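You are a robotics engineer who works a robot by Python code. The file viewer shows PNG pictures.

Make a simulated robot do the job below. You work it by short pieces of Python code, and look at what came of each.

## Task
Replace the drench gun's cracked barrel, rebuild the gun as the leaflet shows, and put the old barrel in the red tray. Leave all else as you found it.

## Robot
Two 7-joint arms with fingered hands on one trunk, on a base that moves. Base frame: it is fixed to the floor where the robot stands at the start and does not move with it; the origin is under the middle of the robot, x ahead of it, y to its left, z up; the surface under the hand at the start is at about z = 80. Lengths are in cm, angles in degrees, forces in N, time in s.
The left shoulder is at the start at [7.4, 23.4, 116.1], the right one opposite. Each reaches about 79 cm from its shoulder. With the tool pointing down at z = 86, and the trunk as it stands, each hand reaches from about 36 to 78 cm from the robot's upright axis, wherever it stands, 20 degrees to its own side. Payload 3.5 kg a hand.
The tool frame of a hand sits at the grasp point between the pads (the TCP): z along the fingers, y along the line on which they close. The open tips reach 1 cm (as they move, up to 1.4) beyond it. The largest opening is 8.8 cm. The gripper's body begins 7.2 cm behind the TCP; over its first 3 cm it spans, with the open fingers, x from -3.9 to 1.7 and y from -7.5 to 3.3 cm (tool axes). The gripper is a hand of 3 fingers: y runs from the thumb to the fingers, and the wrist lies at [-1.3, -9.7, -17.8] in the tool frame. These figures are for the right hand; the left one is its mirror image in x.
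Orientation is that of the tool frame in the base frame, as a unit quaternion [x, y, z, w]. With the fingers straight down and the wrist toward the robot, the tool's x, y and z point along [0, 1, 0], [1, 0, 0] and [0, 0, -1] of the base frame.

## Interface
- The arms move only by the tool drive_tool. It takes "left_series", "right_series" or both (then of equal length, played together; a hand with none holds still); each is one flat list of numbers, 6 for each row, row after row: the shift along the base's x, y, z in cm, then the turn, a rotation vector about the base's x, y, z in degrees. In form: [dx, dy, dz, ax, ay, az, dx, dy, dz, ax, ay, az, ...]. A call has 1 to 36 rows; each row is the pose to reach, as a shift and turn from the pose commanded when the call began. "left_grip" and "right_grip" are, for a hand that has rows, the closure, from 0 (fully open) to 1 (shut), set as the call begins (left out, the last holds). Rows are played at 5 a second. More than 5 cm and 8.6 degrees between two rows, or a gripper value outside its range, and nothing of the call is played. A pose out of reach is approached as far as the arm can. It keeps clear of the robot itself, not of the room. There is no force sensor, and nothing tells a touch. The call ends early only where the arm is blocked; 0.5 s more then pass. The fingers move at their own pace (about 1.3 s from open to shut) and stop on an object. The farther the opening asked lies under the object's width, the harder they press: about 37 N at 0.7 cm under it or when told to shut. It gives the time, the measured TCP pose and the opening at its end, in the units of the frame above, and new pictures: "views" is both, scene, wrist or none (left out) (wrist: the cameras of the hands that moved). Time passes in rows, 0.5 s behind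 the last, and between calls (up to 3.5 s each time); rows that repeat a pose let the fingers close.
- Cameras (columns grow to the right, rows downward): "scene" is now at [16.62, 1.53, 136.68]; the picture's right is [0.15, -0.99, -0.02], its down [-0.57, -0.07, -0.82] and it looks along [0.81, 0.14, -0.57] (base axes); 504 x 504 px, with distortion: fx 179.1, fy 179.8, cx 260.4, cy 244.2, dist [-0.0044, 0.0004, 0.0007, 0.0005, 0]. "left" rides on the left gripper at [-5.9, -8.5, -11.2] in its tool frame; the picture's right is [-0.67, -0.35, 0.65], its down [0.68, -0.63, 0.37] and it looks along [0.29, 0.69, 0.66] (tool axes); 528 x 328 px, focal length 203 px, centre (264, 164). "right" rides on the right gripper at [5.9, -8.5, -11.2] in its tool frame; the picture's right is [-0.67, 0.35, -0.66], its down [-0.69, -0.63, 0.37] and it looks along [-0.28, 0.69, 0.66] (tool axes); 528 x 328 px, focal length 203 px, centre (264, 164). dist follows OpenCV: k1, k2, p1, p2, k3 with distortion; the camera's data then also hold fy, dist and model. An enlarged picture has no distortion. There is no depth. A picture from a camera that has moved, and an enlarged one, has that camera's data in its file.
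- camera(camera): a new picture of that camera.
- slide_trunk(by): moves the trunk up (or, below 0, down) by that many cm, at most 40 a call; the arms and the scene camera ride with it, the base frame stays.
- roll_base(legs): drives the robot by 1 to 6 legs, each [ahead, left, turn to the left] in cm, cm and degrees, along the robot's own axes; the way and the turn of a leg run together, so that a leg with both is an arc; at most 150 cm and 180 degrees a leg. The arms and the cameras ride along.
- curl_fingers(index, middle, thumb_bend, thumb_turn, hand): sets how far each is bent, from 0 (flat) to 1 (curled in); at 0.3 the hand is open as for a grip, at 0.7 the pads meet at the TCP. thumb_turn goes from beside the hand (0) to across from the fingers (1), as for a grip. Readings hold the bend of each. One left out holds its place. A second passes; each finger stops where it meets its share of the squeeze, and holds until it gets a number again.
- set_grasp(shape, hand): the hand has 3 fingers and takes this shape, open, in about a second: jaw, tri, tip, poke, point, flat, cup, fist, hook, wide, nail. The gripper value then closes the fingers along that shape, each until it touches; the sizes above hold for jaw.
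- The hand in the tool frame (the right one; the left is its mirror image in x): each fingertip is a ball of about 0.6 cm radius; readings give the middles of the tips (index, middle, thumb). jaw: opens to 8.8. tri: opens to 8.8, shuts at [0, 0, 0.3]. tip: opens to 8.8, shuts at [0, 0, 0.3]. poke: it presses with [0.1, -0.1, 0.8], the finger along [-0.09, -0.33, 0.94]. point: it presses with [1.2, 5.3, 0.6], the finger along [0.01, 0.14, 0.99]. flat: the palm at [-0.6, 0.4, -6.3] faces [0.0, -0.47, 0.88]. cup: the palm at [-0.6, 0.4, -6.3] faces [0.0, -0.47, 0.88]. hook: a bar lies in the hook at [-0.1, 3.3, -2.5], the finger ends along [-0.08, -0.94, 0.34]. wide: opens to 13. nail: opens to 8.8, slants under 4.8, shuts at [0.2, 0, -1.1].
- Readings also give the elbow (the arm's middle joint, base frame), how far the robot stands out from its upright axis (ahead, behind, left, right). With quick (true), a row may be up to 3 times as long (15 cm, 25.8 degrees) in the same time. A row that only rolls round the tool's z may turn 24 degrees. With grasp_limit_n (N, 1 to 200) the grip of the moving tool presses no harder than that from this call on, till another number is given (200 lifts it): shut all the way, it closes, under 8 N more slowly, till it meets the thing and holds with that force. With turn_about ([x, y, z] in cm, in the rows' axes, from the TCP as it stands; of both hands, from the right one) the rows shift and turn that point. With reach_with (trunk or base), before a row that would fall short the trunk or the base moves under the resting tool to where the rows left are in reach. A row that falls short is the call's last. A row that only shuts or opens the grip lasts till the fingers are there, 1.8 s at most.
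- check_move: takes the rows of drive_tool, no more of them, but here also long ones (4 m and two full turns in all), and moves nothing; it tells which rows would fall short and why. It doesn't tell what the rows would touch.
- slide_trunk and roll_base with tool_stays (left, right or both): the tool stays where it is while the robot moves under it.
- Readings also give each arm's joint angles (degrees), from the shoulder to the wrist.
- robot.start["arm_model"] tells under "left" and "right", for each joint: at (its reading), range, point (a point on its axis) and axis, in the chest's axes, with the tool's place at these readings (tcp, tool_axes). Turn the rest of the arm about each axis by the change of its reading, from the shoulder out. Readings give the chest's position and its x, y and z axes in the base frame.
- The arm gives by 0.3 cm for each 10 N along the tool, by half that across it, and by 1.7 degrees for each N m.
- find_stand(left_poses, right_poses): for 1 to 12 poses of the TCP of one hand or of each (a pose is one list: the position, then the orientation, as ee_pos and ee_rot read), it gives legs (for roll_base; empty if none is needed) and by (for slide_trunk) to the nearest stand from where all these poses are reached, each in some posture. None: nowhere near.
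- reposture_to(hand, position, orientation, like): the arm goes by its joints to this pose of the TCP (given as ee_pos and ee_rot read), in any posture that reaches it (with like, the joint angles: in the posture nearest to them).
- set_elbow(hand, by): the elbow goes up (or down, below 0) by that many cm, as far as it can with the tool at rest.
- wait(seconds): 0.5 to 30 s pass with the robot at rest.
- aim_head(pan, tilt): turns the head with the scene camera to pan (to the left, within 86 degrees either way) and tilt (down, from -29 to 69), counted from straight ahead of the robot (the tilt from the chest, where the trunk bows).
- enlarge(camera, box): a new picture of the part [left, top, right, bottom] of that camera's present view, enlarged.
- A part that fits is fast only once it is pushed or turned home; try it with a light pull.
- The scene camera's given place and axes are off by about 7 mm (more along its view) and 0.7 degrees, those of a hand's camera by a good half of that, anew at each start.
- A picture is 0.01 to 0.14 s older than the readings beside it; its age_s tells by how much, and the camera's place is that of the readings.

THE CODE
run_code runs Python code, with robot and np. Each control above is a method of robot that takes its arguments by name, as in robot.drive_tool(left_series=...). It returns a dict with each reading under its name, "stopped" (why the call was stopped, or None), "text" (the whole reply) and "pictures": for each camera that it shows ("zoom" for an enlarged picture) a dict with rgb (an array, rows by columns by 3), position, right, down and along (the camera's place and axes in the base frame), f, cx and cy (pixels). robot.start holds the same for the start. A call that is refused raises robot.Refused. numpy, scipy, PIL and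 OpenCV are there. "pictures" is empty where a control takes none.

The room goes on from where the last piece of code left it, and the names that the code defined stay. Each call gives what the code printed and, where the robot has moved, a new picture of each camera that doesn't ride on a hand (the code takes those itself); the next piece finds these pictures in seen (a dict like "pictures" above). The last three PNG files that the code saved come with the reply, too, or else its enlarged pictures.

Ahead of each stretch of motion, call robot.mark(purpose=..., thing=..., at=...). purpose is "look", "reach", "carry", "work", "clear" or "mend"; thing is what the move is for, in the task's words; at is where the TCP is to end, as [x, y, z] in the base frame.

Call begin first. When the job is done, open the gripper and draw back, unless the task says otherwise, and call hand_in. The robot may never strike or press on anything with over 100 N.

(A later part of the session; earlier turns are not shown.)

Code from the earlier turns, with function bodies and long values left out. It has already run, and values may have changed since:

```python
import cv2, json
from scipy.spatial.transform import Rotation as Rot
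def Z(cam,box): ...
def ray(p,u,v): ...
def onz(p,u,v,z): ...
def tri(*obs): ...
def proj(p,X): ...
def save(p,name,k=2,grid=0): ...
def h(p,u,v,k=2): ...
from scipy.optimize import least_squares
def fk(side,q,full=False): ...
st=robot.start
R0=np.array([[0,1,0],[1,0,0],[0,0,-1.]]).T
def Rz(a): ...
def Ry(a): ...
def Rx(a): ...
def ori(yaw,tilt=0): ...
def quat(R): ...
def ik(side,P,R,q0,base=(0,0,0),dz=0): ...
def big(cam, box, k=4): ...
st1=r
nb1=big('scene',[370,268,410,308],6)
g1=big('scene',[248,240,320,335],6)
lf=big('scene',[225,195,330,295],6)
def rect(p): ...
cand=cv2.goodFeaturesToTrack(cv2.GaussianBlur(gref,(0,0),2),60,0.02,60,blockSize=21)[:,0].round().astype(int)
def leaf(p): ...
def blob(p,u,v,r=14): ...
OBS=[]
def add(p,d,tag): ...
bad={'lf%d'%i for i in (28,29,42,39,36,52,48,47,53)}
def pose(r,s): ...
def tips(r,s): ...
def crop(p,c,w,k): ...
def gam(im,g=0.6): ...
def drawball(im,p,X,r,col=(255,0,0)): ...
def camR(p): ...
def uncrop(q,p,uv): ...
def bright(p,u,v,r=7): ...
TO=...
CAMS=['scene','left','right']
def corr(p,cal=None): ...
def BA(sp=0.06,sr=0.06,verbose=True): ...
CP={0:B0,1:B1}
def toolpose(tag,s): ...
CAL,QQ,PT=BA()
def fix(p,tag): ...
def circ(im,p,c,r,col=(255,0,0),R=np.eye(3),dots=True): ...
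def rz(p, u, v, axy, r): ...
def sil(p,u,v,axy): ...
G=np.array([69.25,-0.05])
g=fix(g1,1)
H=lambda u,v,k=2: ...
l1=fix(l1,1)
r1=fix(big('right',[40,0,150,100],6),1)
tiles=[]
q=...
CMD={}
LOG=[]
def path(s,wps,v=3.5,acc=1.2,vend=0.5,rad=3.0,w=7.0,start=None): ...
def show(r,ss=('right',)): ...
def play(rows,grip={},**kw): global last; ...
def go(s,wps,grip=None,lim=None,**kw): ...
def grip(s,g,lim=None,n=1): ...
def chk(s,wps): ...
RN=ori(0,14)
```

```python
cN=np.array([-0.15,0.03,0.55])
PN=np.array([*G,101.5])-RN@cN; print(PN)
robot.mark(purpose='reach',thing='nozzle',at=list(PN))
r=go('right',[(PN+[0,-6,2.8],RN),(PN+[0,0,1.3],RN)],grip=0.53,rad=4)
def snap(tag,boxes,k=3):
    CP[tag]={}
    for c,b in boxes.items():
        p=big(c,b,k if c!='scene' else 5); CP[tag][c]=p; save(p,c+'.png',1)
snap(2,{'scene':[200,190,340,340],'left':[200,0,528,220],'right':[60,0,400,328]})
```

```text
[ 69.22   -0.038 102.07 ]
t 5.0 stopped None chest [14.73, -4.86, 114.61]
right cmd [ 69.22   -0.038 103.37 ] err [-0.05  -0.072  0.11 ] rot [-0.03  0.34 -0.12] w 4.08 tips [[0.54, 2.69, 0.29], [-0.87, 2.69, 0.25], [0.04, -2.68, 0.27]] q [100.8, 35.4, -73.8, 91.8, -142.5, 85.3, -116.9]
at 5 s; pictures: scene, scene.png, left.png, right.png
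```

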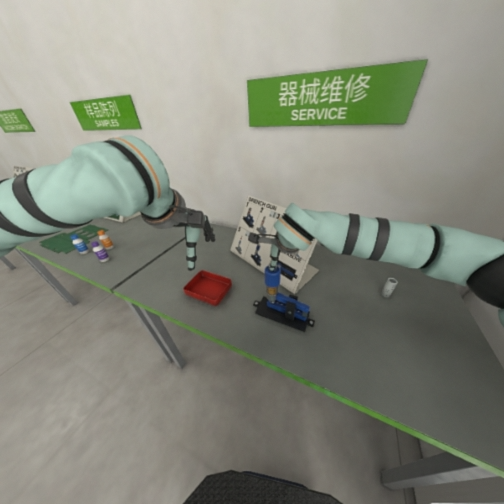

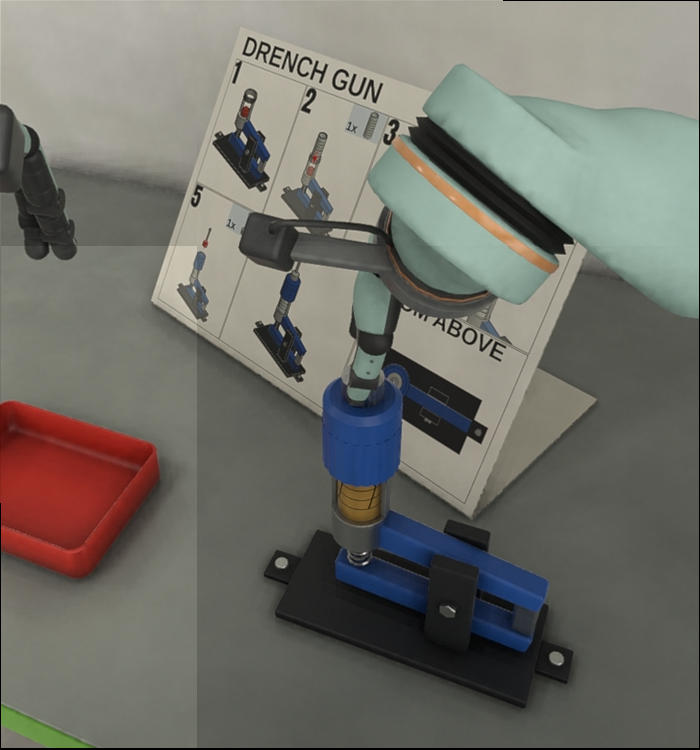

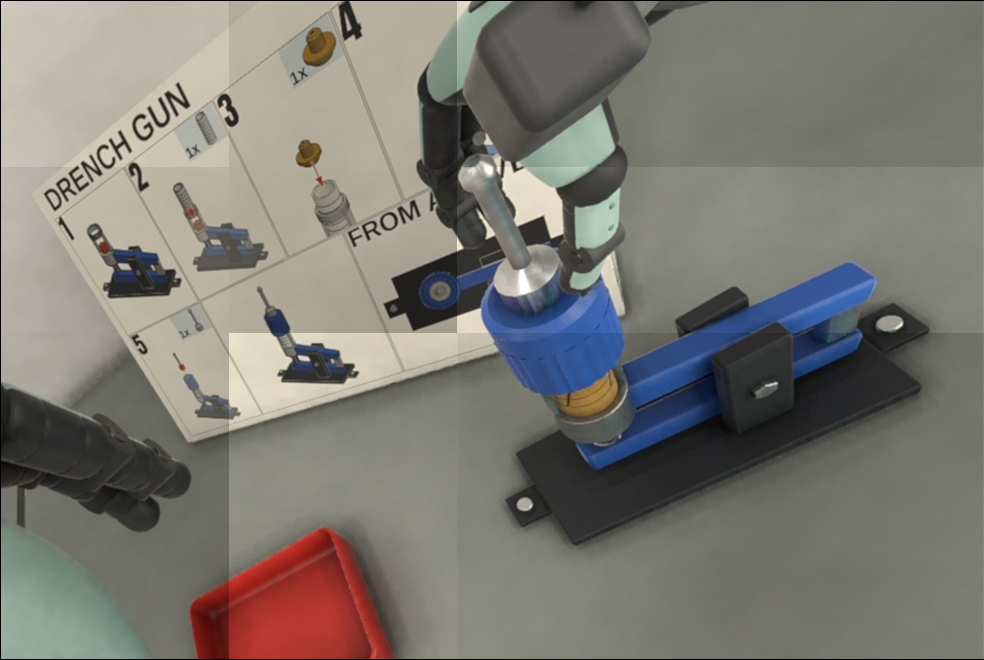

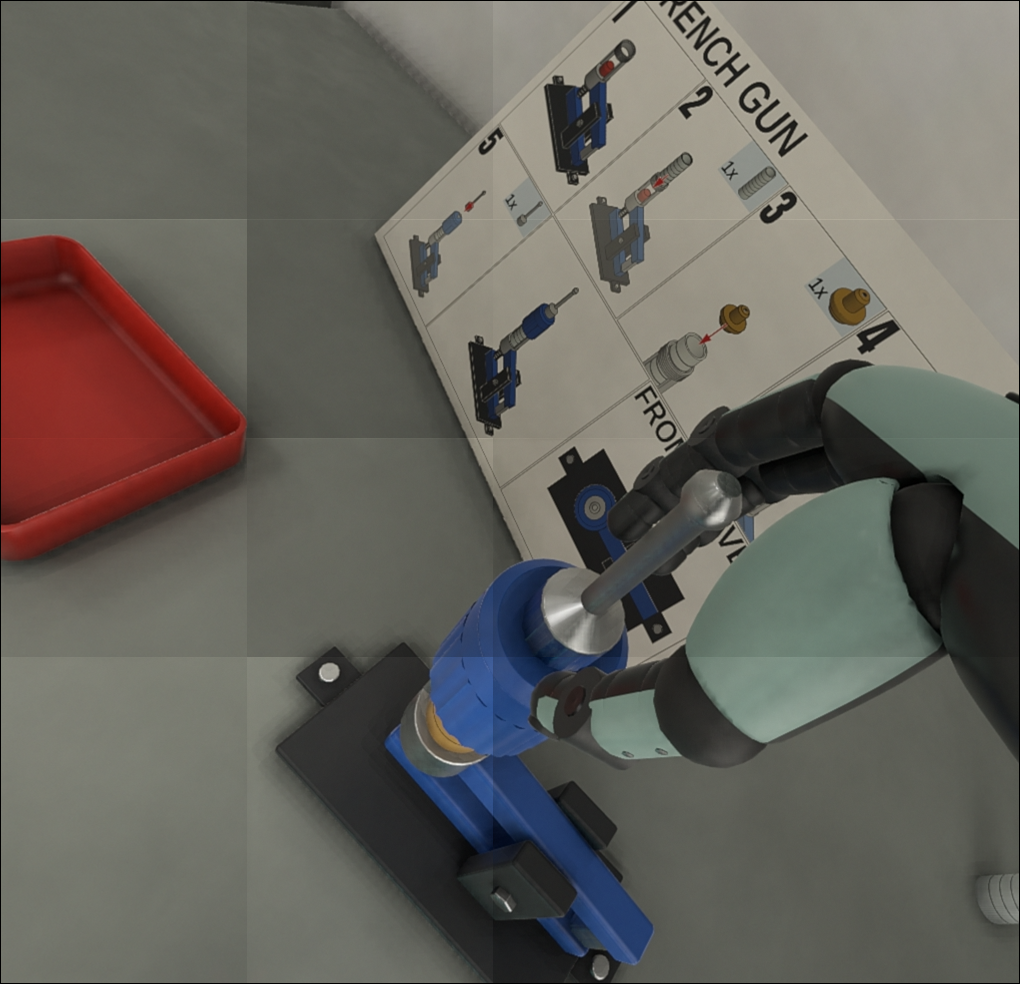

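```python
def addsnap(tag,cams=None):
    for c,p in CP[tag].items():
        if cams and c not in cams: continue
        o=leaf(p); q=corr(p)
        for k in('Lb','Rb'):
            uv=proj(q,PT[k]); 
            if np.all(uv>22) and uv[0]<p['rgb'].shape[1]-22 and uv[1]<p['rgb'].shape[0]-22:
                gg=p['rgb'][int(uv[1]),int(uv[0])].astype(float)
                if gg.min()>110 and np.ptp(gg)<25:
                    b=blob(p,*uv,r=20)
                    if np.linalg.norm(b-uv)<6: o[k]=b
        print(c,len(o),[k for k in o if not k.startswith('lf')]); add(p,o,tag)
addsnap(2)
OBS[-1]['pts']['ball']=np.array([711.5,500.5])
CAL,QQ,PT=BA()
def overlay(tag,items,center,half,k,balls=[],cams=None,name='a.png',g=0.8):
    tiles=[]
    for c,p in CP[tag].items():
        if cams and c not in cams: continue
        p=fix(p,tag) if (c,tag) in QQ else corr(p)
        w=half*p['f']/np.linalg.norm(np.array(center)-p['position'])
        q=crop(p,proj(p,center),w,k/w); im=gam(q['rgb'],g).copy()
        for it in items: circ(im,q,it[0],it[1],R=it[2] if len(it)>2 else np.eye(3))
        for X,r_ in balls: drawball(im,q,X,r_,(0,255,0))
        tiles.append(cv2.resize(im,(2*k,2*k)))
    save(np.hstack(tiles),name,1)
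P,R=toolpose(2,'right'); print(P,CMD['right'][0])
overlay(2,[([*G,101.9],1.29),([*G,100.6],1.29),([*G,100.15],2.41)],[*G,104],6,330,balls=[([*G,107.8],.6)]+[(P+R@t,.6) for t in np.array(last['right_fingertips'])])
```

```text
scene 34 ['Lb']
left 35 ['Lb', 'Rb']
right 32 ['Lb']
scene [ 0.073  0.048 -0.552  0.754 -0.072  0.122] [0.13  0.14  0.122 0.159 0.139 0.091]
left [-0.182 -0.444  0.775 -0.602 -0.278 -0.091] [0.072 0.086 0.153 0.164 0.137 0.086]
right [-0.555  0.108 -0.078 -0.261  0.211  0.285] [0.065 0.071 0.152 0.133 0.153 0.099]
scene 0 46 0.15 [-0.014 -0.008 -0.003 -0.005  0.017 -0.009]
left 0 35 0.11 [-0.026 -0.013 -0.005  0.024  0.006 -0.026]
right 0 21 0.13 [-0.021  0.02  -0.017 -0.022 -0.041  0.043]
scene 1 48 0.12 [ 0.026  0.016  0.058 -0.022  0.009  0.009]
left 1 40 0.16 [ 0.027 -0.041  0.113 -0.031  0.009  0.027]
right 1 21 0.12 [ 0.048 -0.051  0.158 -0.026  0.015 -0.004]
scene 2 29 0.1 [-0.011 -0.008 -0.061  0.034 -0.027  0.001]
left 2 35 0.11 [-0.006  0.043 -0.073 -0.004 -0.021 -0.003]
right 2 33 0.11 [-0.039  0.032 -0.111  0.044  0.03  -0.031]
[[0.4, 0.8], [-0.6, -0.8], [-0.8, 0.3], [0.4, -0.7], [-0.4, -0.1], [0.9, -0.3], [0.2, 1.1], [0.2, -0.4], [0.3, -0.3], [0.2, 0.2], [0.0, 0.2], [-0.0, 0.4], [-0.0, 0.5], [-0.4, -0.2], [0.4, -0.0]]
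Lb [71.183  5.933 81.214] [0.177 0.071 0.2  ]
Rb [ 66.054 -13.7    81.222] [0.163 0.078 0.2  ]
ball [ 69.597  -0.042 107.512] [0.173 0.042 0.141]
foot [ 92.807 -19.45   80.854] [0.421 0.129 0.365]
[ 69.177  -0.213 103.417] [ 69.22   -0.038 103.37 ]
at 5 s; pictures: a.png
```

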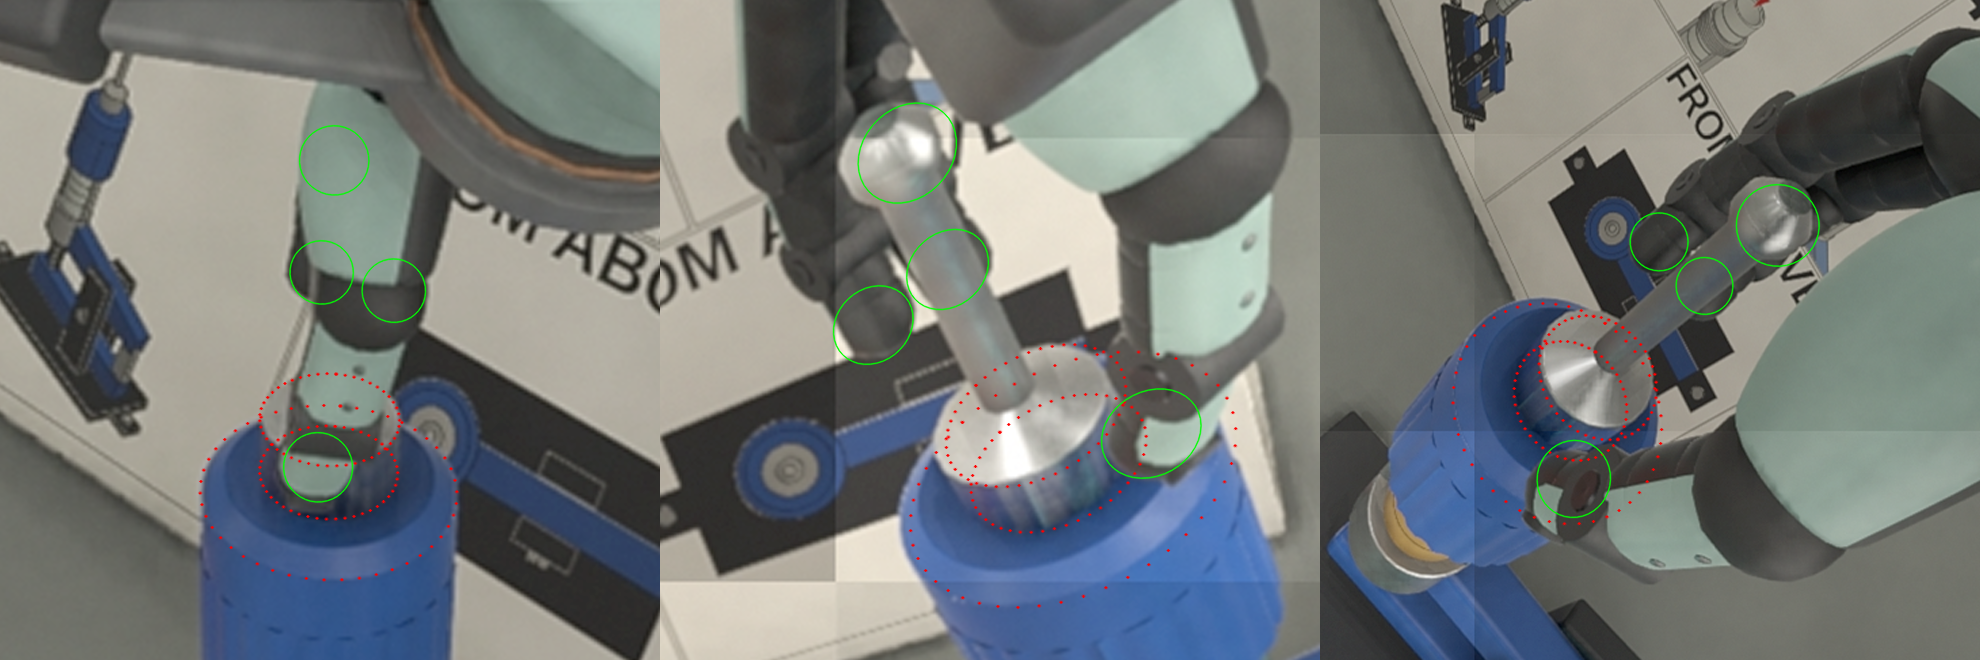

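```python
idx={(o['cam'],o['tag']):i for i,o in enumerate(OBS)}
def fromtile(tag,c,uv,center,half,k):
    p=fix(CP[tag][c],tag); w=half*p['f']/np.linalg.norm(np.array(center)-p['position']); q=crop(p,proj(p,center),w,k/w)
    return uncrop(q,p,uv)
ft=lambda c,uv: fromtile(2,c,uv,[*G,104],6,330)
T2=np.array(last['right_fingertips'])
TO+=[(idx['left',2],'right',T2[0],ft('left',(215,319)),1.5),(idx['right',2],'right',T2[0],ft('right',(339,240)),2.5)]
for n,a,b,c in[('s1',(358,371),(1248-660,240),(1704-1320,558)),('s2',(347,407),(1247-660,299),(1657-1320,562))]:
    for cam,uv in zip(CAMS,(a,b,c)): OBS[idx[cam,2]]['pts'][n]=ft(cam,uv)
bad.add('ball')
CAL,QQ,PT=BA(sp=0.07,sr=0.07)
from scipy.ndimage import map_coordinates,gaussian_filter
def edgefit(views,x0,model,srch=(5,3,2),prior=None,verbose=True):
    # views: list of pictures; model(x,p)-> list of Nx3 polylines visible in p
    GR=[[gaussian_filter(p['rgb'][...,c].astype(float),0.8) for c in range(3)] for p in views]
    x=np.array(x0,float)
    for s in srch:
        M=[]
        for vi,p in enumerate(views):
            for li,L in enumerate(model(x,p)):
                uv=proj(p,L); t=np.gradient(uv,axis=0); t/=np.linalg.norm(t,axis=1)[:,None]; n=np.c_[-t[:,1],t[:,0]]
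                o=np.arange(-s-.5,s+.51,0.25); pts=uv[:,None]+o[None,:,None]*n[:,None]
                g=sum(np.gradient(map_coordinates(ch,[pts[...,1],pts[...,0]],order=1,mode='nearest'),axis=1)**2 for ch in GR[vi])**.5
                j=g[:,2:-2].argmax(1)+2; gm=g[np.arange(len(j)),j]; ok=(gm>1.2)&(j>2)&(j<len(o)-3)
                M.append((vi,li,ok,uv+o[j][:,None]*n,n))
        def f(y):
            Ls=[model(y,p) for p in views]
            r=[((proj(views[vi],Ls[vi][li])-e)*n).sum(1)[ok] for vi,li,ok,e,n in M]
            if prior is not None: r.append((y-x0)/np.array(prior))
            return np.concatenate(r)
        r=least_squares(f,x,loss='cauchy',f_scale=0.6); x=r.x
    if verbose: print('fit',x,'n',len(r.fun),'med',np.median(abs(r.fun)).round(2))
    return x
def arc(c,r,p,a0=-80,a1=80,n=30,R=np.eye(3)):
    d=R.T@(np.array(p['position'])-c); a=np.arctan2(d[1],d[0])+np.radians(np.linspace(a0,a1,n))
    return np.array(c)+r*(np.outer(np.cos(a),R[:,0])+np.outer(np.sin(a),R[:,1]))
def sides(c,r,z0,z1,p,n=15,R=np.eye(3)):
    d=R.T@(np.array(p['position'])-c); a=np.arctan2(d[1],d[0]); b=np.arccos(r/np.hypot(*d[:2]))
    return [np.array(c)+r*(np.cos(a+s*b)*R[:,0]+np.sin(a+s*b)*R[:,1])+np.outer(np.linspace(z0,z1,n),R[:,2]) for s in(1,-1)]
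def gun(x,p):
    c=lambda z:np.array([x[0],x[1],x[2]+z])
    return [arc(c(0),x[3],p,-150,150,40),arc(c(-x[4]),x[3],p)]+sides(c(0),x[5],1.2,5,p)+sides(c(0),x[6],-3,-2,p)+[arc(c(-x[7]),x[6],p)]
V=[fix(g1,1),fix(l1,1),fix(CP[2]['left'],2),fix(CP[2]['right'],2)]
xg=edgefit(V,[69.5,-.05,101.6,1.3,1.3,.38,2.43,6.7],gun,(6,4,3,2))
G=xg[:2]; ZT=xg[2]
P,R=toolpose(2,'right')
overlay(2,[([*G,ZT],xg[3]),([*G,ZT-xg[4]],xg[3]),([*G,ZT-xg[7]],xg[6])],[*G,102],7,330,balls=[([*G,ZT+5.95],.6)]+[(P+R@t,.6) for t in T2])
```

```text
scene [ 0.064 -0.079 -0.501  0.617 -0.044  0.194] [0.13  0.146 0.122 0.156 0.139 0.095]
left [-0.179 -0.374  0.903 -0.535 -0.202 -0.078] [0.074 0.087 0.136 0.158 0.137 0.09 ]
right [-0.51   0.04  -0.013 -0.42   0.093  0.316] [0.069 0.075 0.13  0.145 0.151 0.101]
scene 0 45 0.1 [-0.004  0.    -0.006  0.01   0.003 -0.01 ]
left 0 34 0.06 [-0.013 -0.018 -0.005  0.006 -0.008 -0.036]
right 0 21 0.12 [-0.024  0.016 -0.036 -0.01  -0.045  0.047]
scene 1 47 0.07 [ 0.008  0.022  0.068 -0.023  0.026  0.009]
left 1 39 0.1 [ 0.006 -0.045  0.142 -0.021  0.028  0.041]
right 1 21 0.12 [ 0.041 -0.032  0.166 -0.026  0.01  -0.008]
scene 2 31 0.11 [-0.003 -0.023 -0.069  0.02  -0.029  0.004]
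left 2 37 0.07 [ 0.     0.05  -0.084  0.001 -0.026 -0.007]
right 2 34 0.1 [-0.033  0.017 -0.085  0.024  0.037 -0.028]
[[0.4, 0.8], [-0.5, -0.8], [-1.0, -0.2], [0.1, -1.1], [-0.6, 0.1], [0.6, -0.1], [0.3, 1.0], [0.1, -0.2], [0.3, -0.1], [0.1, 0.1], [0.0, 0.2], [-0.1, 0.0], [-0.0, 0.2], [-0.3, -0.0], [0.4, 0.2], [-0.7, 0.3], [-0.3, 0.9]]
Lb [71.211  5.941 81.121] [0.142 0.066 0.164]
Rb [ 66.058 -13.7    81.126] [0.128 0.078 0.163]
foot [ 92.858 -19.498  80.66 ] [0.388 0.13  0.335]
s1 [ 64.754  -0.913 106.947] [0.112 0.045 0.12 ]
s2 [ 64.796  -0.735 106.092] [0.112 0.042 0.122]
fit [ 69.666  -0.021 101.514   1.289   1.392   0.397   2.434   6.893] n 544 med 0.48
at 5 s; pictures: a.png
```

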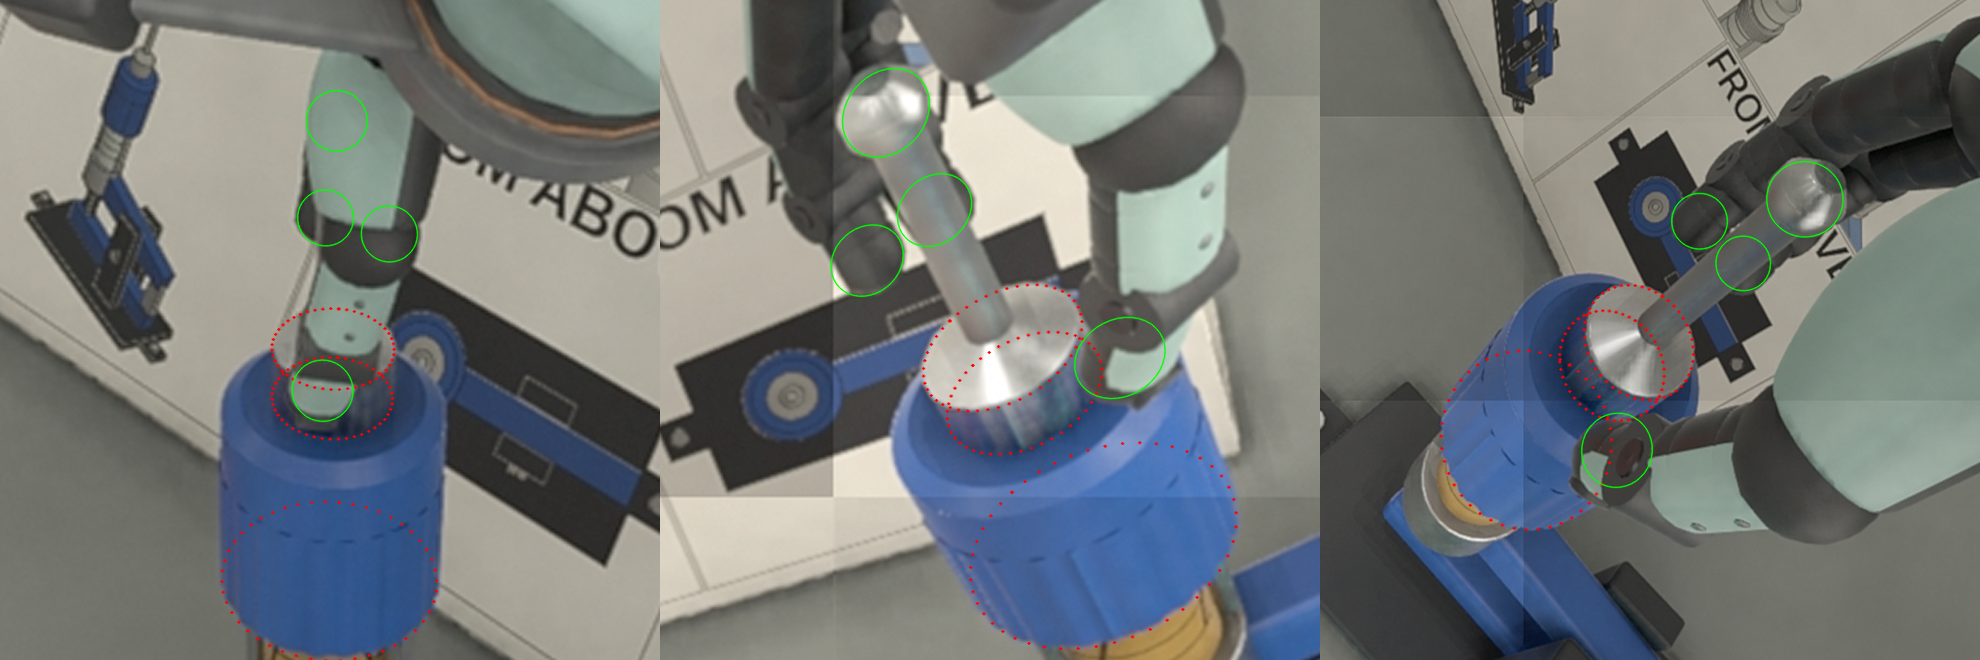

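```python
PN=np.array([69.66,0.08,101.32])
robot.mark(purpose='reach',thing='nozzle',at=list(PN))
r=go('right',[(PN+[0,0,1],RN),(PN,RN)],v=1.2,rad=0.6)
r=grip('right',1,lim=22)
snap(3,{'scene':[230,210,320,335],'left':[300,0,476,160],'right':[150,110,390,300]})
```

```text
t 6.0 stopped None chest [14.73, -4.85, 114.62]
right cmd [ 69.66   0.08 101.32] err [-0.25 -0.04  0.08] rot [-0.19  0.18 -0.14] w 4.08 tips [[0.54, 2.69, 0.29], [-0.87, 2.69, 0.25], [0.04, -2.68, 0.27]] q [99.0, 34.3, -74.9, 90.9, -143.9, 83.5, -115.7]
t 7.8 stopped None chest [14.76, -4.82, 114.62]
right cmd [ 69.66   0.08 101.32] err [-0.25 -0.01  0.04] rot [-0.27  0.08  0.01] w 1.96 tips [[0.46, 1.9, 0.23], [-0.94, 1.9, 0.31], [0.06, -1.1, 0.2]] q [98.9, 34.4, -74.9, 91.1, -144.0, 83.4, -115.6]
at 8 s; pictures: scene, scene.png, left.png, right.png
```

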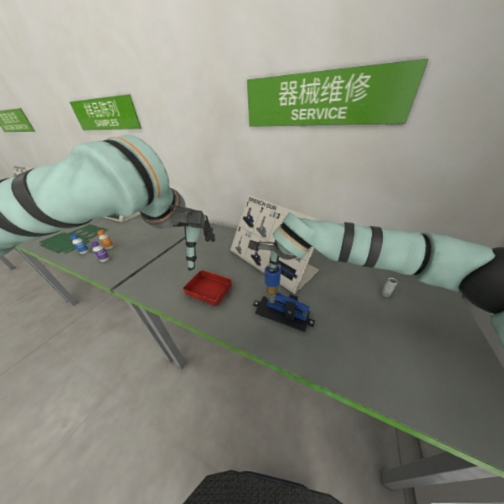

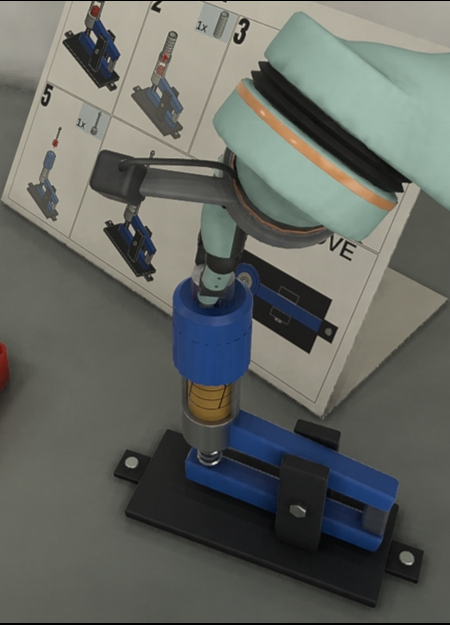

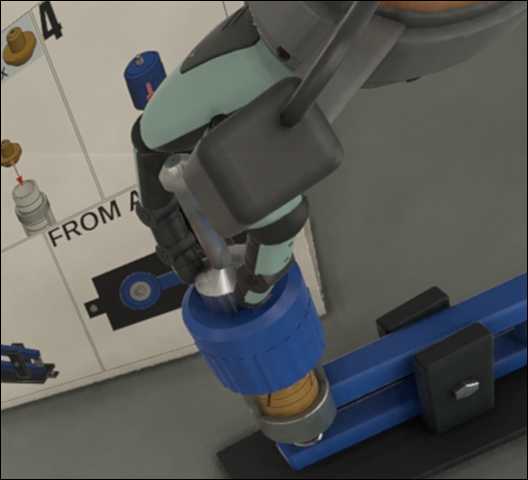

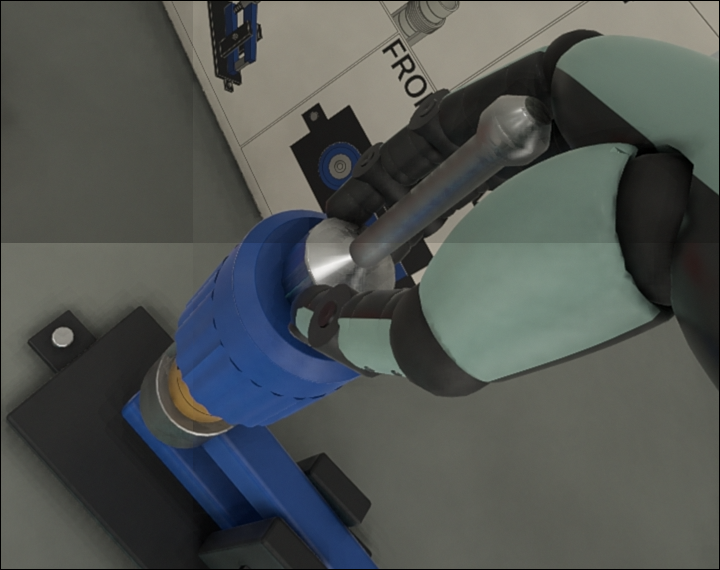

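```python
print(last['text'])
def snapc(tag,center,half,cams=CAMS,k=6):
    CP[tag]={}
    for c in cams:
        p=robot.camera(camera=c)['pictures'][c]; p['cam']=c; q=corr(p); uv=proj(q,center)
        w=half*p['f']/((np.array(center)-q['position'])@q['along'])*1.1
        W,Hh=(504,504) if c=='scene' else (528,328)
        b=[max(0,uv[0]-w),max(0,uv[1]-w),min(W,uv[0]+w),min(Hh,uv[1]+w)]
        if b[2]-b[0]<4 or b[3]-b[1]<4: continue
        CP[tag][c]=big(c,b,k if w<70 else 4)
snapc(4,[*G,101.5],4)
P,R=toolpose(4,'right'); print(P); T=np.array(last['right_fingertips']); print(P+T@R.T)
overlay(4,[([*G,ZT],xg[3]),([*G,ZT-xg[4]],xg[3])],[*G,101.5],3.2,330,balls=[(P+R@t,.6) for t in T],g=0.6)
```

```text
time_s: 7.8
left_ee_pos: [58.06, 14.27, 114.22]
left_ee_rot: [0.707, 0.707, -0.001, 0.0]
left_gripper_width: 8.75
left_shape: jaw
left_bend: [0.3, 0.3, 0.3, 0.97]
left_fingertips: [[-0.44, 4.96, 0.25], [0.86, 5.01, 0.34], [0.0, -4.95, 0.07]]
left_joint angles: [94.8, 77.2, -50.4, 125.5, 118.7, -113.2, 107.3]
left_elbow: [38.45, 41.41, 124.22]
right_ee_pos: [69.41, 0.07, 101.36]
right_ee_rot: [0.702, 0.702, 0.084, -0.085]
right_gripper_width: 1.96
right_shape: jaw
right_bend: [0.58, 0.58, 0.65, 1.0]
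right_fingertips: [[0.46, 1.9, 0.23], [-0.94, 1.9, 0.31], [0.06, -1.1, 0.2]]
right_joint angles: [98.9, 34.4, -74.9, 91.1, -144.0, 83.4, -115.6]
right_elbow: [50.29, -32.82, 118.9]
right joints allow a turn about the tool's z of: [90.0, -50.0]
trunk travel left (down, up): [-22.5, 23.0]
robot x, y, heading: [12.97, -5.03, -0.1]
stands out: [61.6, 26.3, 52.9, 33.3]
chest position: [14.76, -4.82, 114.62]
chest axes: [[0.9895, -0.0001, -0.1442], [-0.0001, 1.0, -0.0011], [0.1442, 0.0011, 0.9895]]
head pan, tilt: [8.9, 26.9]
[ 69.485   0.001 101.201]
[[ 71.385   0.501 101.08 ]
 [ 71.383  -0.84  100.668]
 [ 68.385   0.108 101.025]]
at 8 s; pictures: a.png
```

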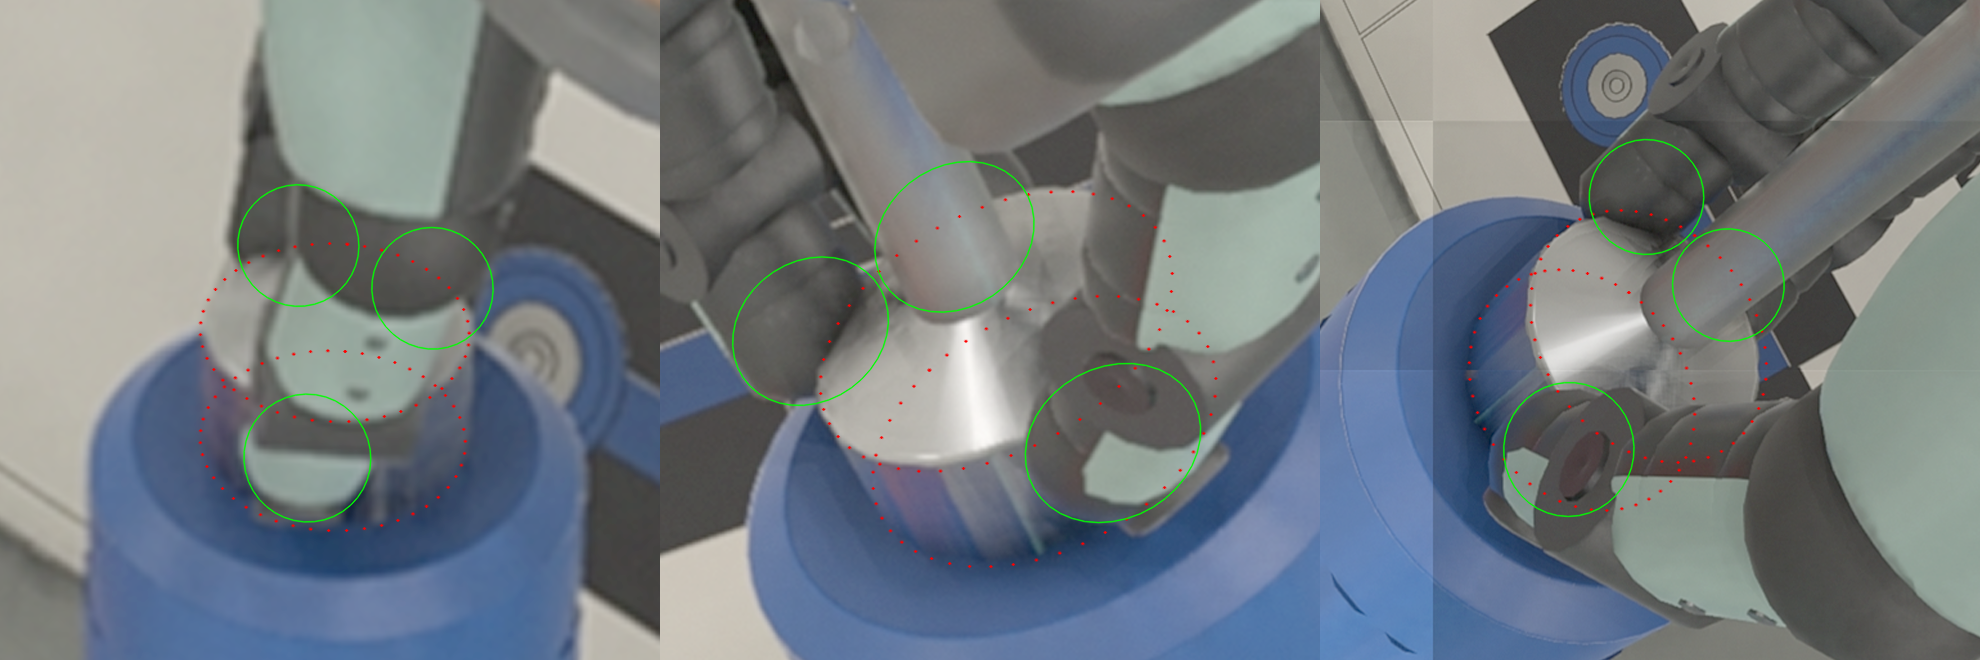

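```python
overlay(4,[],[G[0]-1,G[1],101.2],2.0,450,cams=['left','right'],g=0.5)
```

```text
at 8 s; pictures: a.png
```

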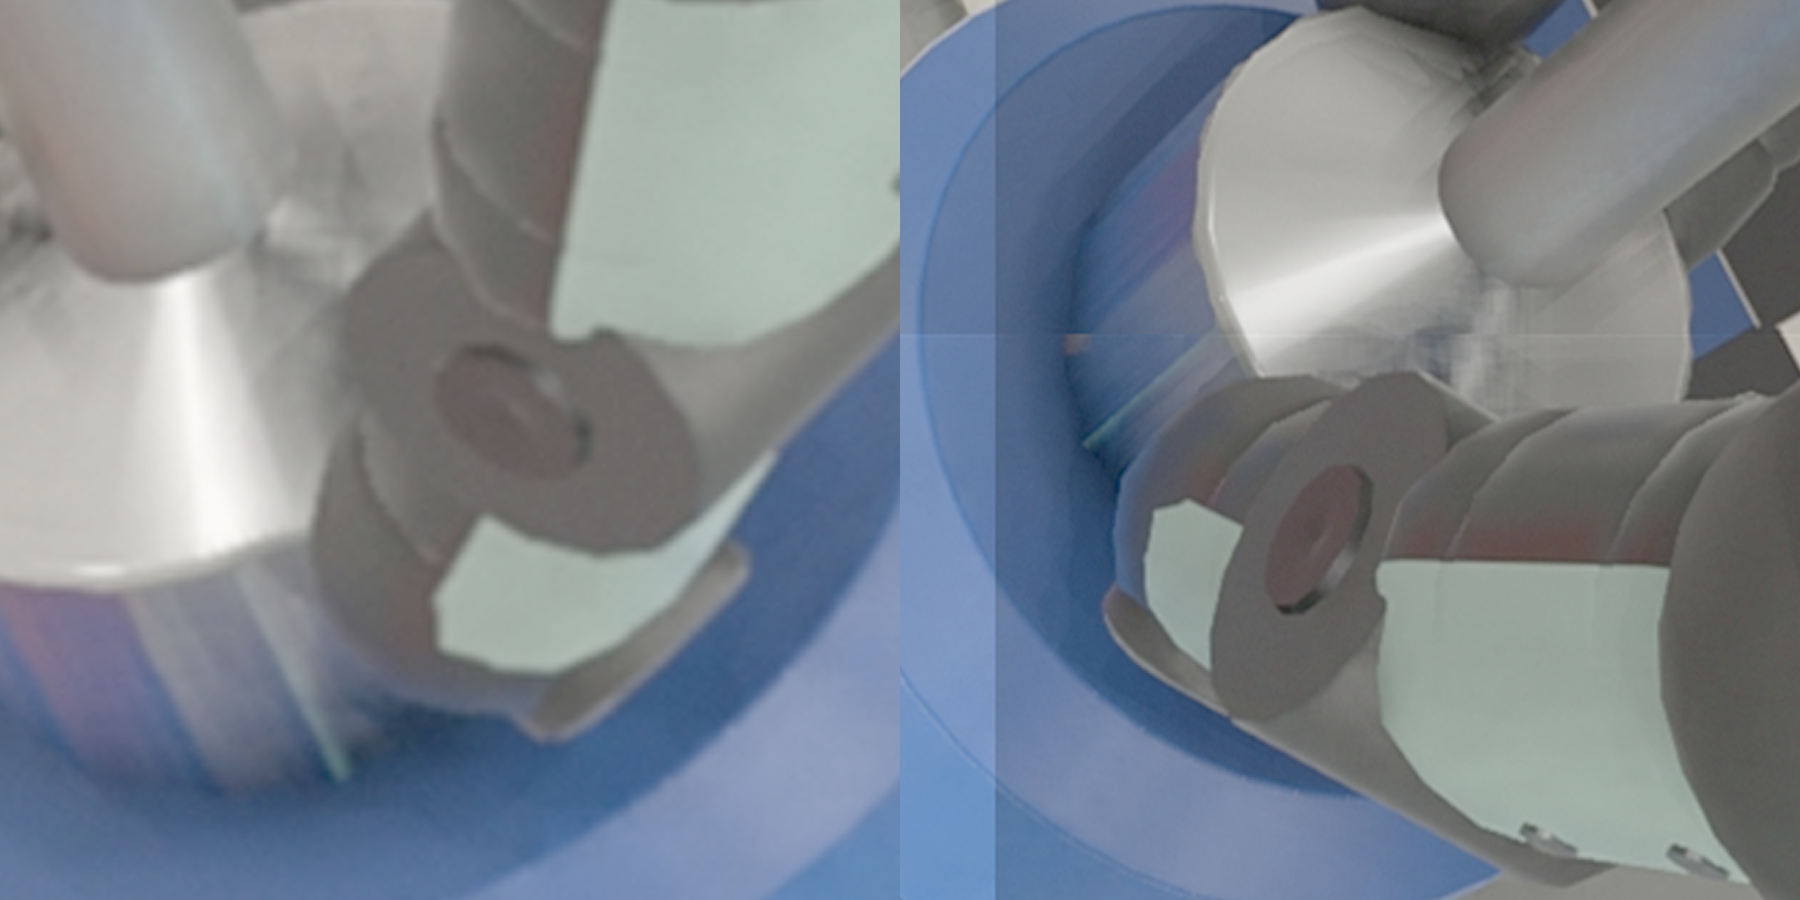

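```python
robot.mark(purpose='work',thing='nozzle',at=list(PN+[0,0,0.7]))
r=play({'right':[[0,0,0.2,0,0,0],[0,0,0.45,0,0,0],[0,0,0.7,0,0,0]]})
snapc(5,[*G,101.5],5)
P,R=toolpose(5,'right'); print(P)
overlay(5,[([*G,ZT],xg[3]),([*G,ZT-xg[4]],xg[3]),([*G,ZT-xg[7]],xg[6])],[*G,101],4.5,330,g=0.7)
```

```text
t 8.9 stopped None chest [14.62, -4.81, 114.81]
right cmd [ 69.66   0.08 102.02] err [-0.11  0.09  0.  ] rot [-0.27  0.26 -0.13] w 1.61 tips [[0.53, 1.46, 0.22], [-1.0, 1.83, 0.3], [0.1, -0.69, 0.1]] q [99.6, 34.6, -74.7, 90.8, -143.2, 83.8, -116.2]
[ 69.597   0.111 101.994]
at 9 s; pictures: scene, a.png
```

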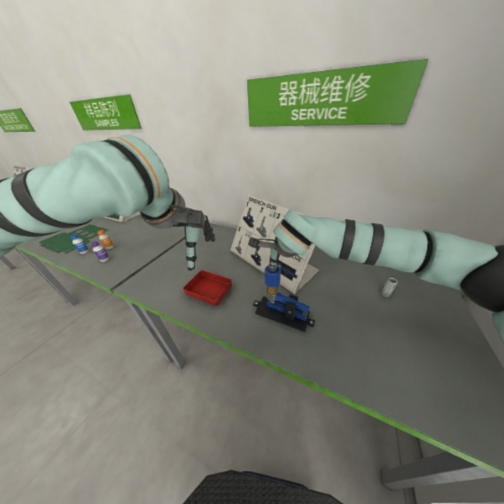

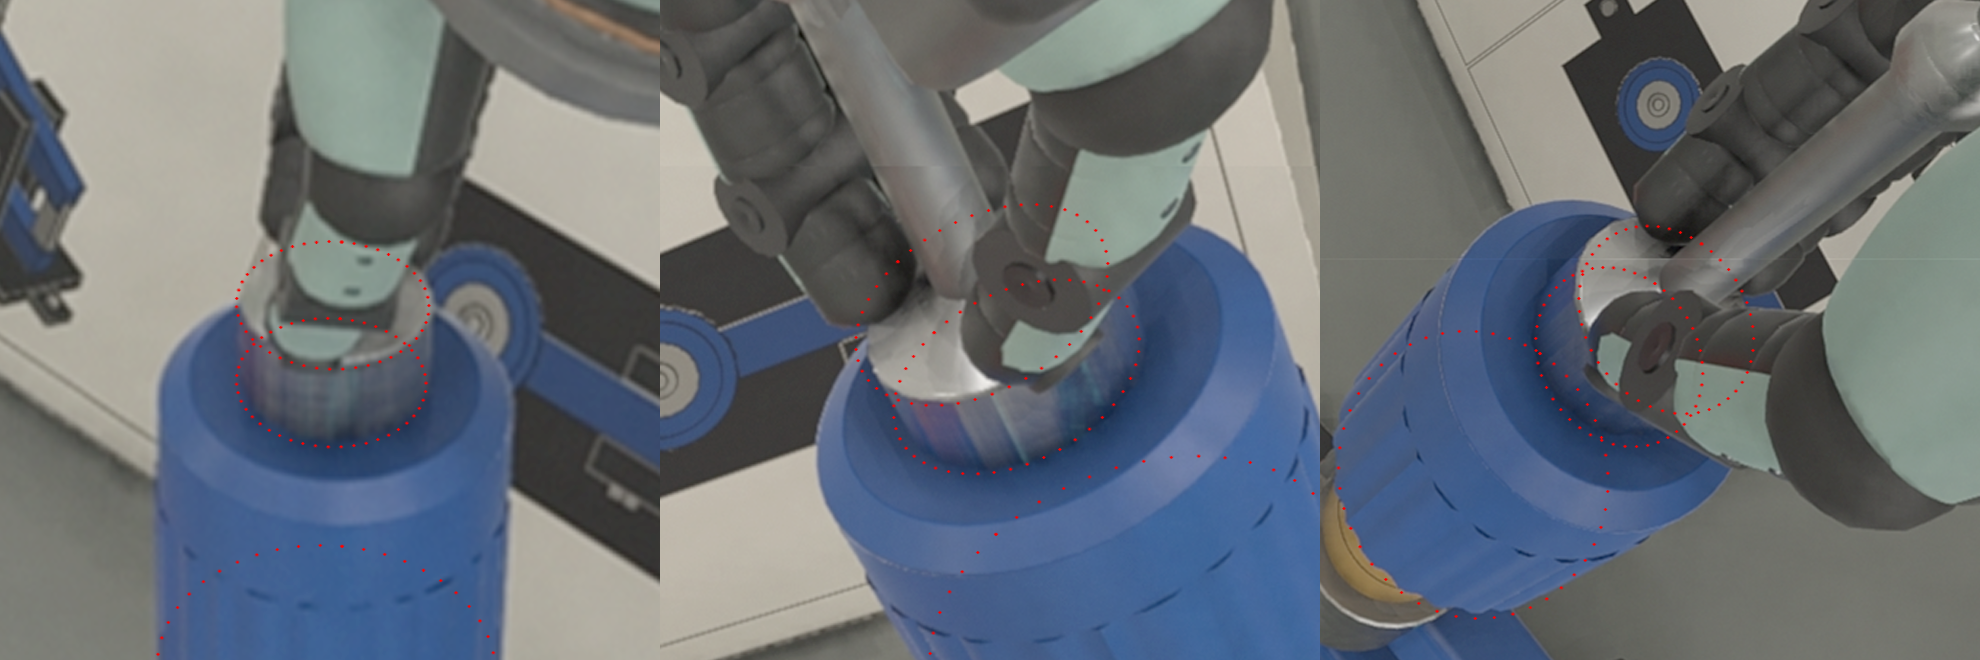

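```python
def tq(tag,c,center,half,k):
    p=CP[tag][c]; p=fix(p,tag) if (c,tag) in QQ else corr(p)
    w=half*p['f']/np.linalg.norm(np.array(center)-p['position']); return crop(p,proj(p,center),w,k/w)
for tag,cen,hf,k,pts,T in [(2,[*G,102],7,330,[((464,322),(307,456)),((480,405),(255,482))],T2),(4,[G[0]-1,G[1],101.2],2,450,[((512,412),(420,540)),((548,738),(208,600))],LOG[-2][0]['right_fingertips']),(5,[*G,101],4.5,330,[((367,290),(332,348)),((380,390),(270,368))],last['right_fingertips'])]:
    P,R=toolpose(tag,'right')
    for a,b in pts:
        X,e=tri((tq(tag,'left',cen,hf,k),*a),(tq(tag,'right',cen,hf,k),*b)); print(tag,X,e,'tool',R.T@(X-P),'rel tip',R.T@(X-P)-T[2])
print(last['text'])
```

```text
2 [ 65.633   0.152 104.915] [0.04, 0.04] tool [ 0.705 -3.551 -1.353] rel tip [ 0.665 -0.871 -1.623]
2 [ 65.749   0.251 102.915] [0.01, 0.01] tool [ 0.317 -3.427  0.611] rel tip [ 0.277 -0.747  0.341]
4 [ 66.568   0.743 103.904] [0.0, 0.0] tool [ 1.36  -2.928 -2.438] rel tip [ 1.3   -1.828 -2.638]
4 [ 67.394   0.68  101.282] [0.0, 0.0] tool [ 0.675 -2.092  0.09 ] rel tip [ 0.615 -0.992 -0.11 ]
5 [ 67.693   0.503 103.626] [0.12, 0.12] tool [ 0.766 -1.917 -1.477] rel tip [ 0.666 -1.227 -1.577]
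5 [ 68.467   0.45  101.251] [0.13, 0.13] tool [ 0.147 -1.125  0.81 ] rel tip [ 0.047 -0.435  0.71 ]
time_s: 8.9
left_ee_pos: [58.08, 14.26, 114.19]
left_ee_rot: [0.707, 0.707, -0.001, 0.0]
left_gripper_width: 8.75
left_shape: jaw
left_bend: [0.3, 0.3, 0.3, 0.97]
left_fingertips: [[-0.44, 4.96, 0.25], [0.86, 5.01, 0.34], [0.0, -4.95, 0.07]]
left_joint angles: [94.8, 77.2, -50.4, 125.5, 118.7, -113.2, 107.3]
left_elbow: [38.45, 41.41, 124.22]
right_ee_pos: [69.55, 0.17, 102.02]
right_ee_rot: [0.703, 0.701, 0.083, -0.086]
right_gripper_width: 1.61
right_shape: jaw
right_bend: [0.63, 0.59, 0.67, 1.0]
right_fingertips: [[0.53, 1.46, 0.22], [-1.0, 1.83, 0.3], [0.1, -0.69, 0.1]]
right_joint angles: [99.6, 34.6, -74.7, 90.8, -143.2, 83.8, -116.2]
right_elbow: [49.98, -32.72, 119.41]
right joints allow a turn about the tool's z of: [90.0, -50.0]
trunk travel left (down, up): [-22.5, 23.0]
robot x, y, heading: [12.98, -5.03, -0.1]
stands out: [61.6, 26.3, 52.9, 33.3]
chest position: [14.62, -4.81, 114.81]
chest axes: [[0.9895, -0.0001, -0.1446], [0.0, 1.0, -0.001], [0.1446, 0.001, 0.9895]]
head pan, tilt: [8.9, 26.9]
at 9 s; pictures: none, as the robot has not moved
```

```python
pr=corr(big('right',[170,0,370,170],6)); pl=corr(big('left',[215,0,370,150],6))
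# rectify with the adjusted leaflet plane
lfp=np.array([PT[k] for k in PT if k.startswith('lf')]); lfi=np.array([cand[int(k[2:])] for k in PT if k.startswith('lf')],float)
def rectHi(p,box,k):
    Hm,_=cv2.findHomography(lfi,proj(p,lfp)); x0,y0,x1,y1=box
    M=Hm@np.array([[1/k,0,x0],[0,1/k,y0],[0,0,1]])
    return cv2.warpPerspective(p['rgb'],M,(int((x1-x0)*k),int((y1-y0)*k)),flags=cv2.INTER_CUBIC|cv2.WARP_INVERSE_MAP)
sc=fix(lf,1)
row=lambda p:np.hstack([rectHi(p,[70,360,250,600],3),rectHi(p,[500,150,620,390],3),rectHi(p,[710,150,830,390],3),rectHi(p,[100,110,220,350],3)])
save(np.vstack([row(pr),row(sc)]),'a.png',1)
```

```text
at 9 s; pictures: a.png
```

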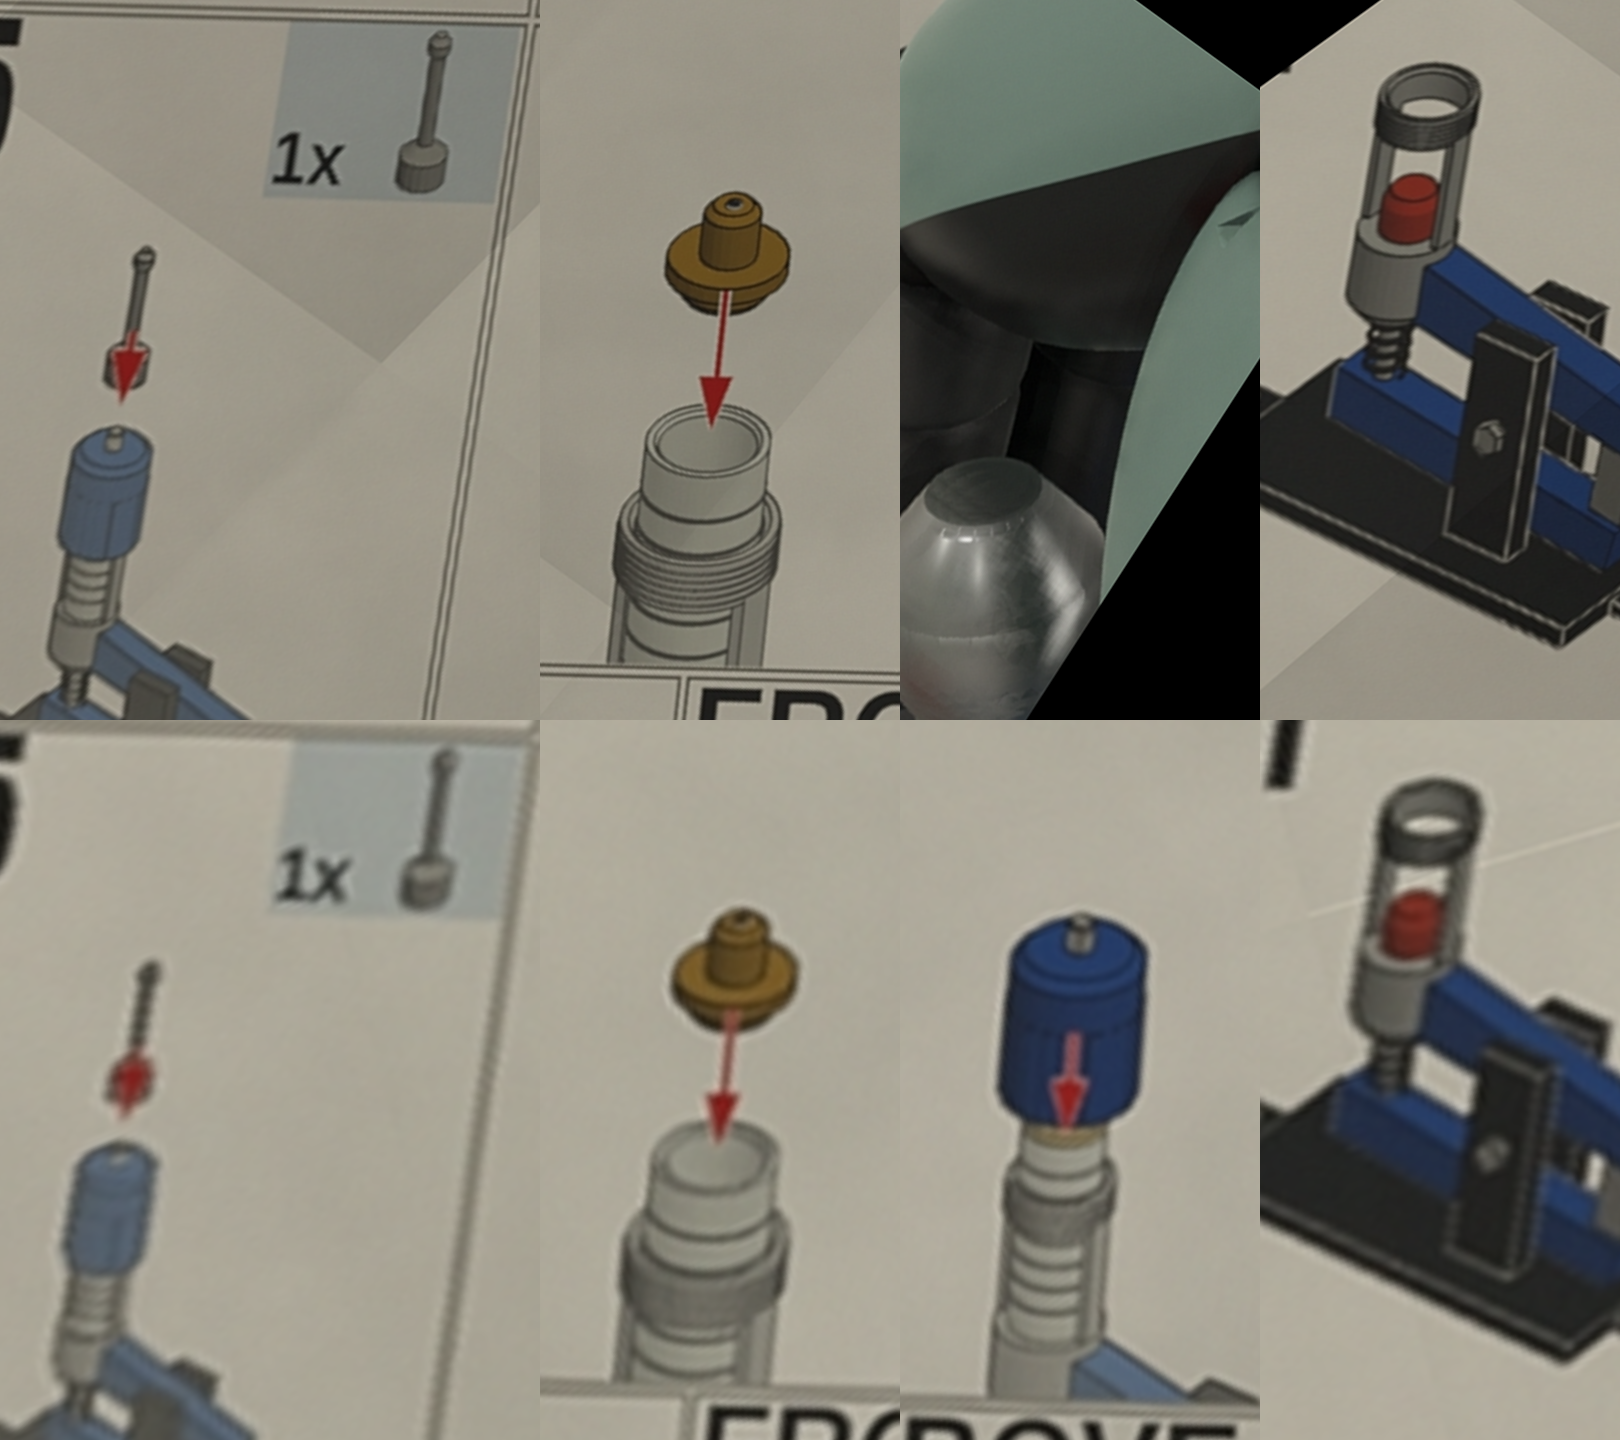

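```python
CMD['right'][0]=CMD['right'][0]+np.array([-0.13,-0.04,0.02])
PS=np.array([G[0]-0.13,G[1]+0.15,106.75])
robot.mark(purpose='mend',thing='nozzle',at=list(PS))
rows=path('right',[(PS,R0)],v=1.6,acc=0.8)
r=play({'right':np.vstack([np.zeros((2,6)),rows])},{'right':0.66})
snapc(6,[*G,105],5)
P,R=toolpose(6,'right'); print(P); T=np.array(last['right_fingertips'])
overlay(6,[([*G,ZT],xg[3]),([*G,ZT-xg[4]],xg[3])],[*G,105],5,330,balls=[([*G,ZT+5.95],.6)]+[(P+R@t,.6) for t in T],g=0.7)
```

```text
t 11.3 stopped None chest [14.59, -4.77, 114.8]
right cmd [ 69.536   0.129 106.75 ] err [-0.016  0.011 -0.01 ] rot [-0.  0.  0.] w 2.88 tips [[0.48, 2.1, 0.25], [-1.03, 2.09, 0.37], [0.01, -2.18, 0.29]] q [112.7, 29.5, -80.9, 81.7, -137.4, 94.5, -128.9]
[ 69.532   0.183 106.866]
at 11 s; pictures: scene, a.png
```

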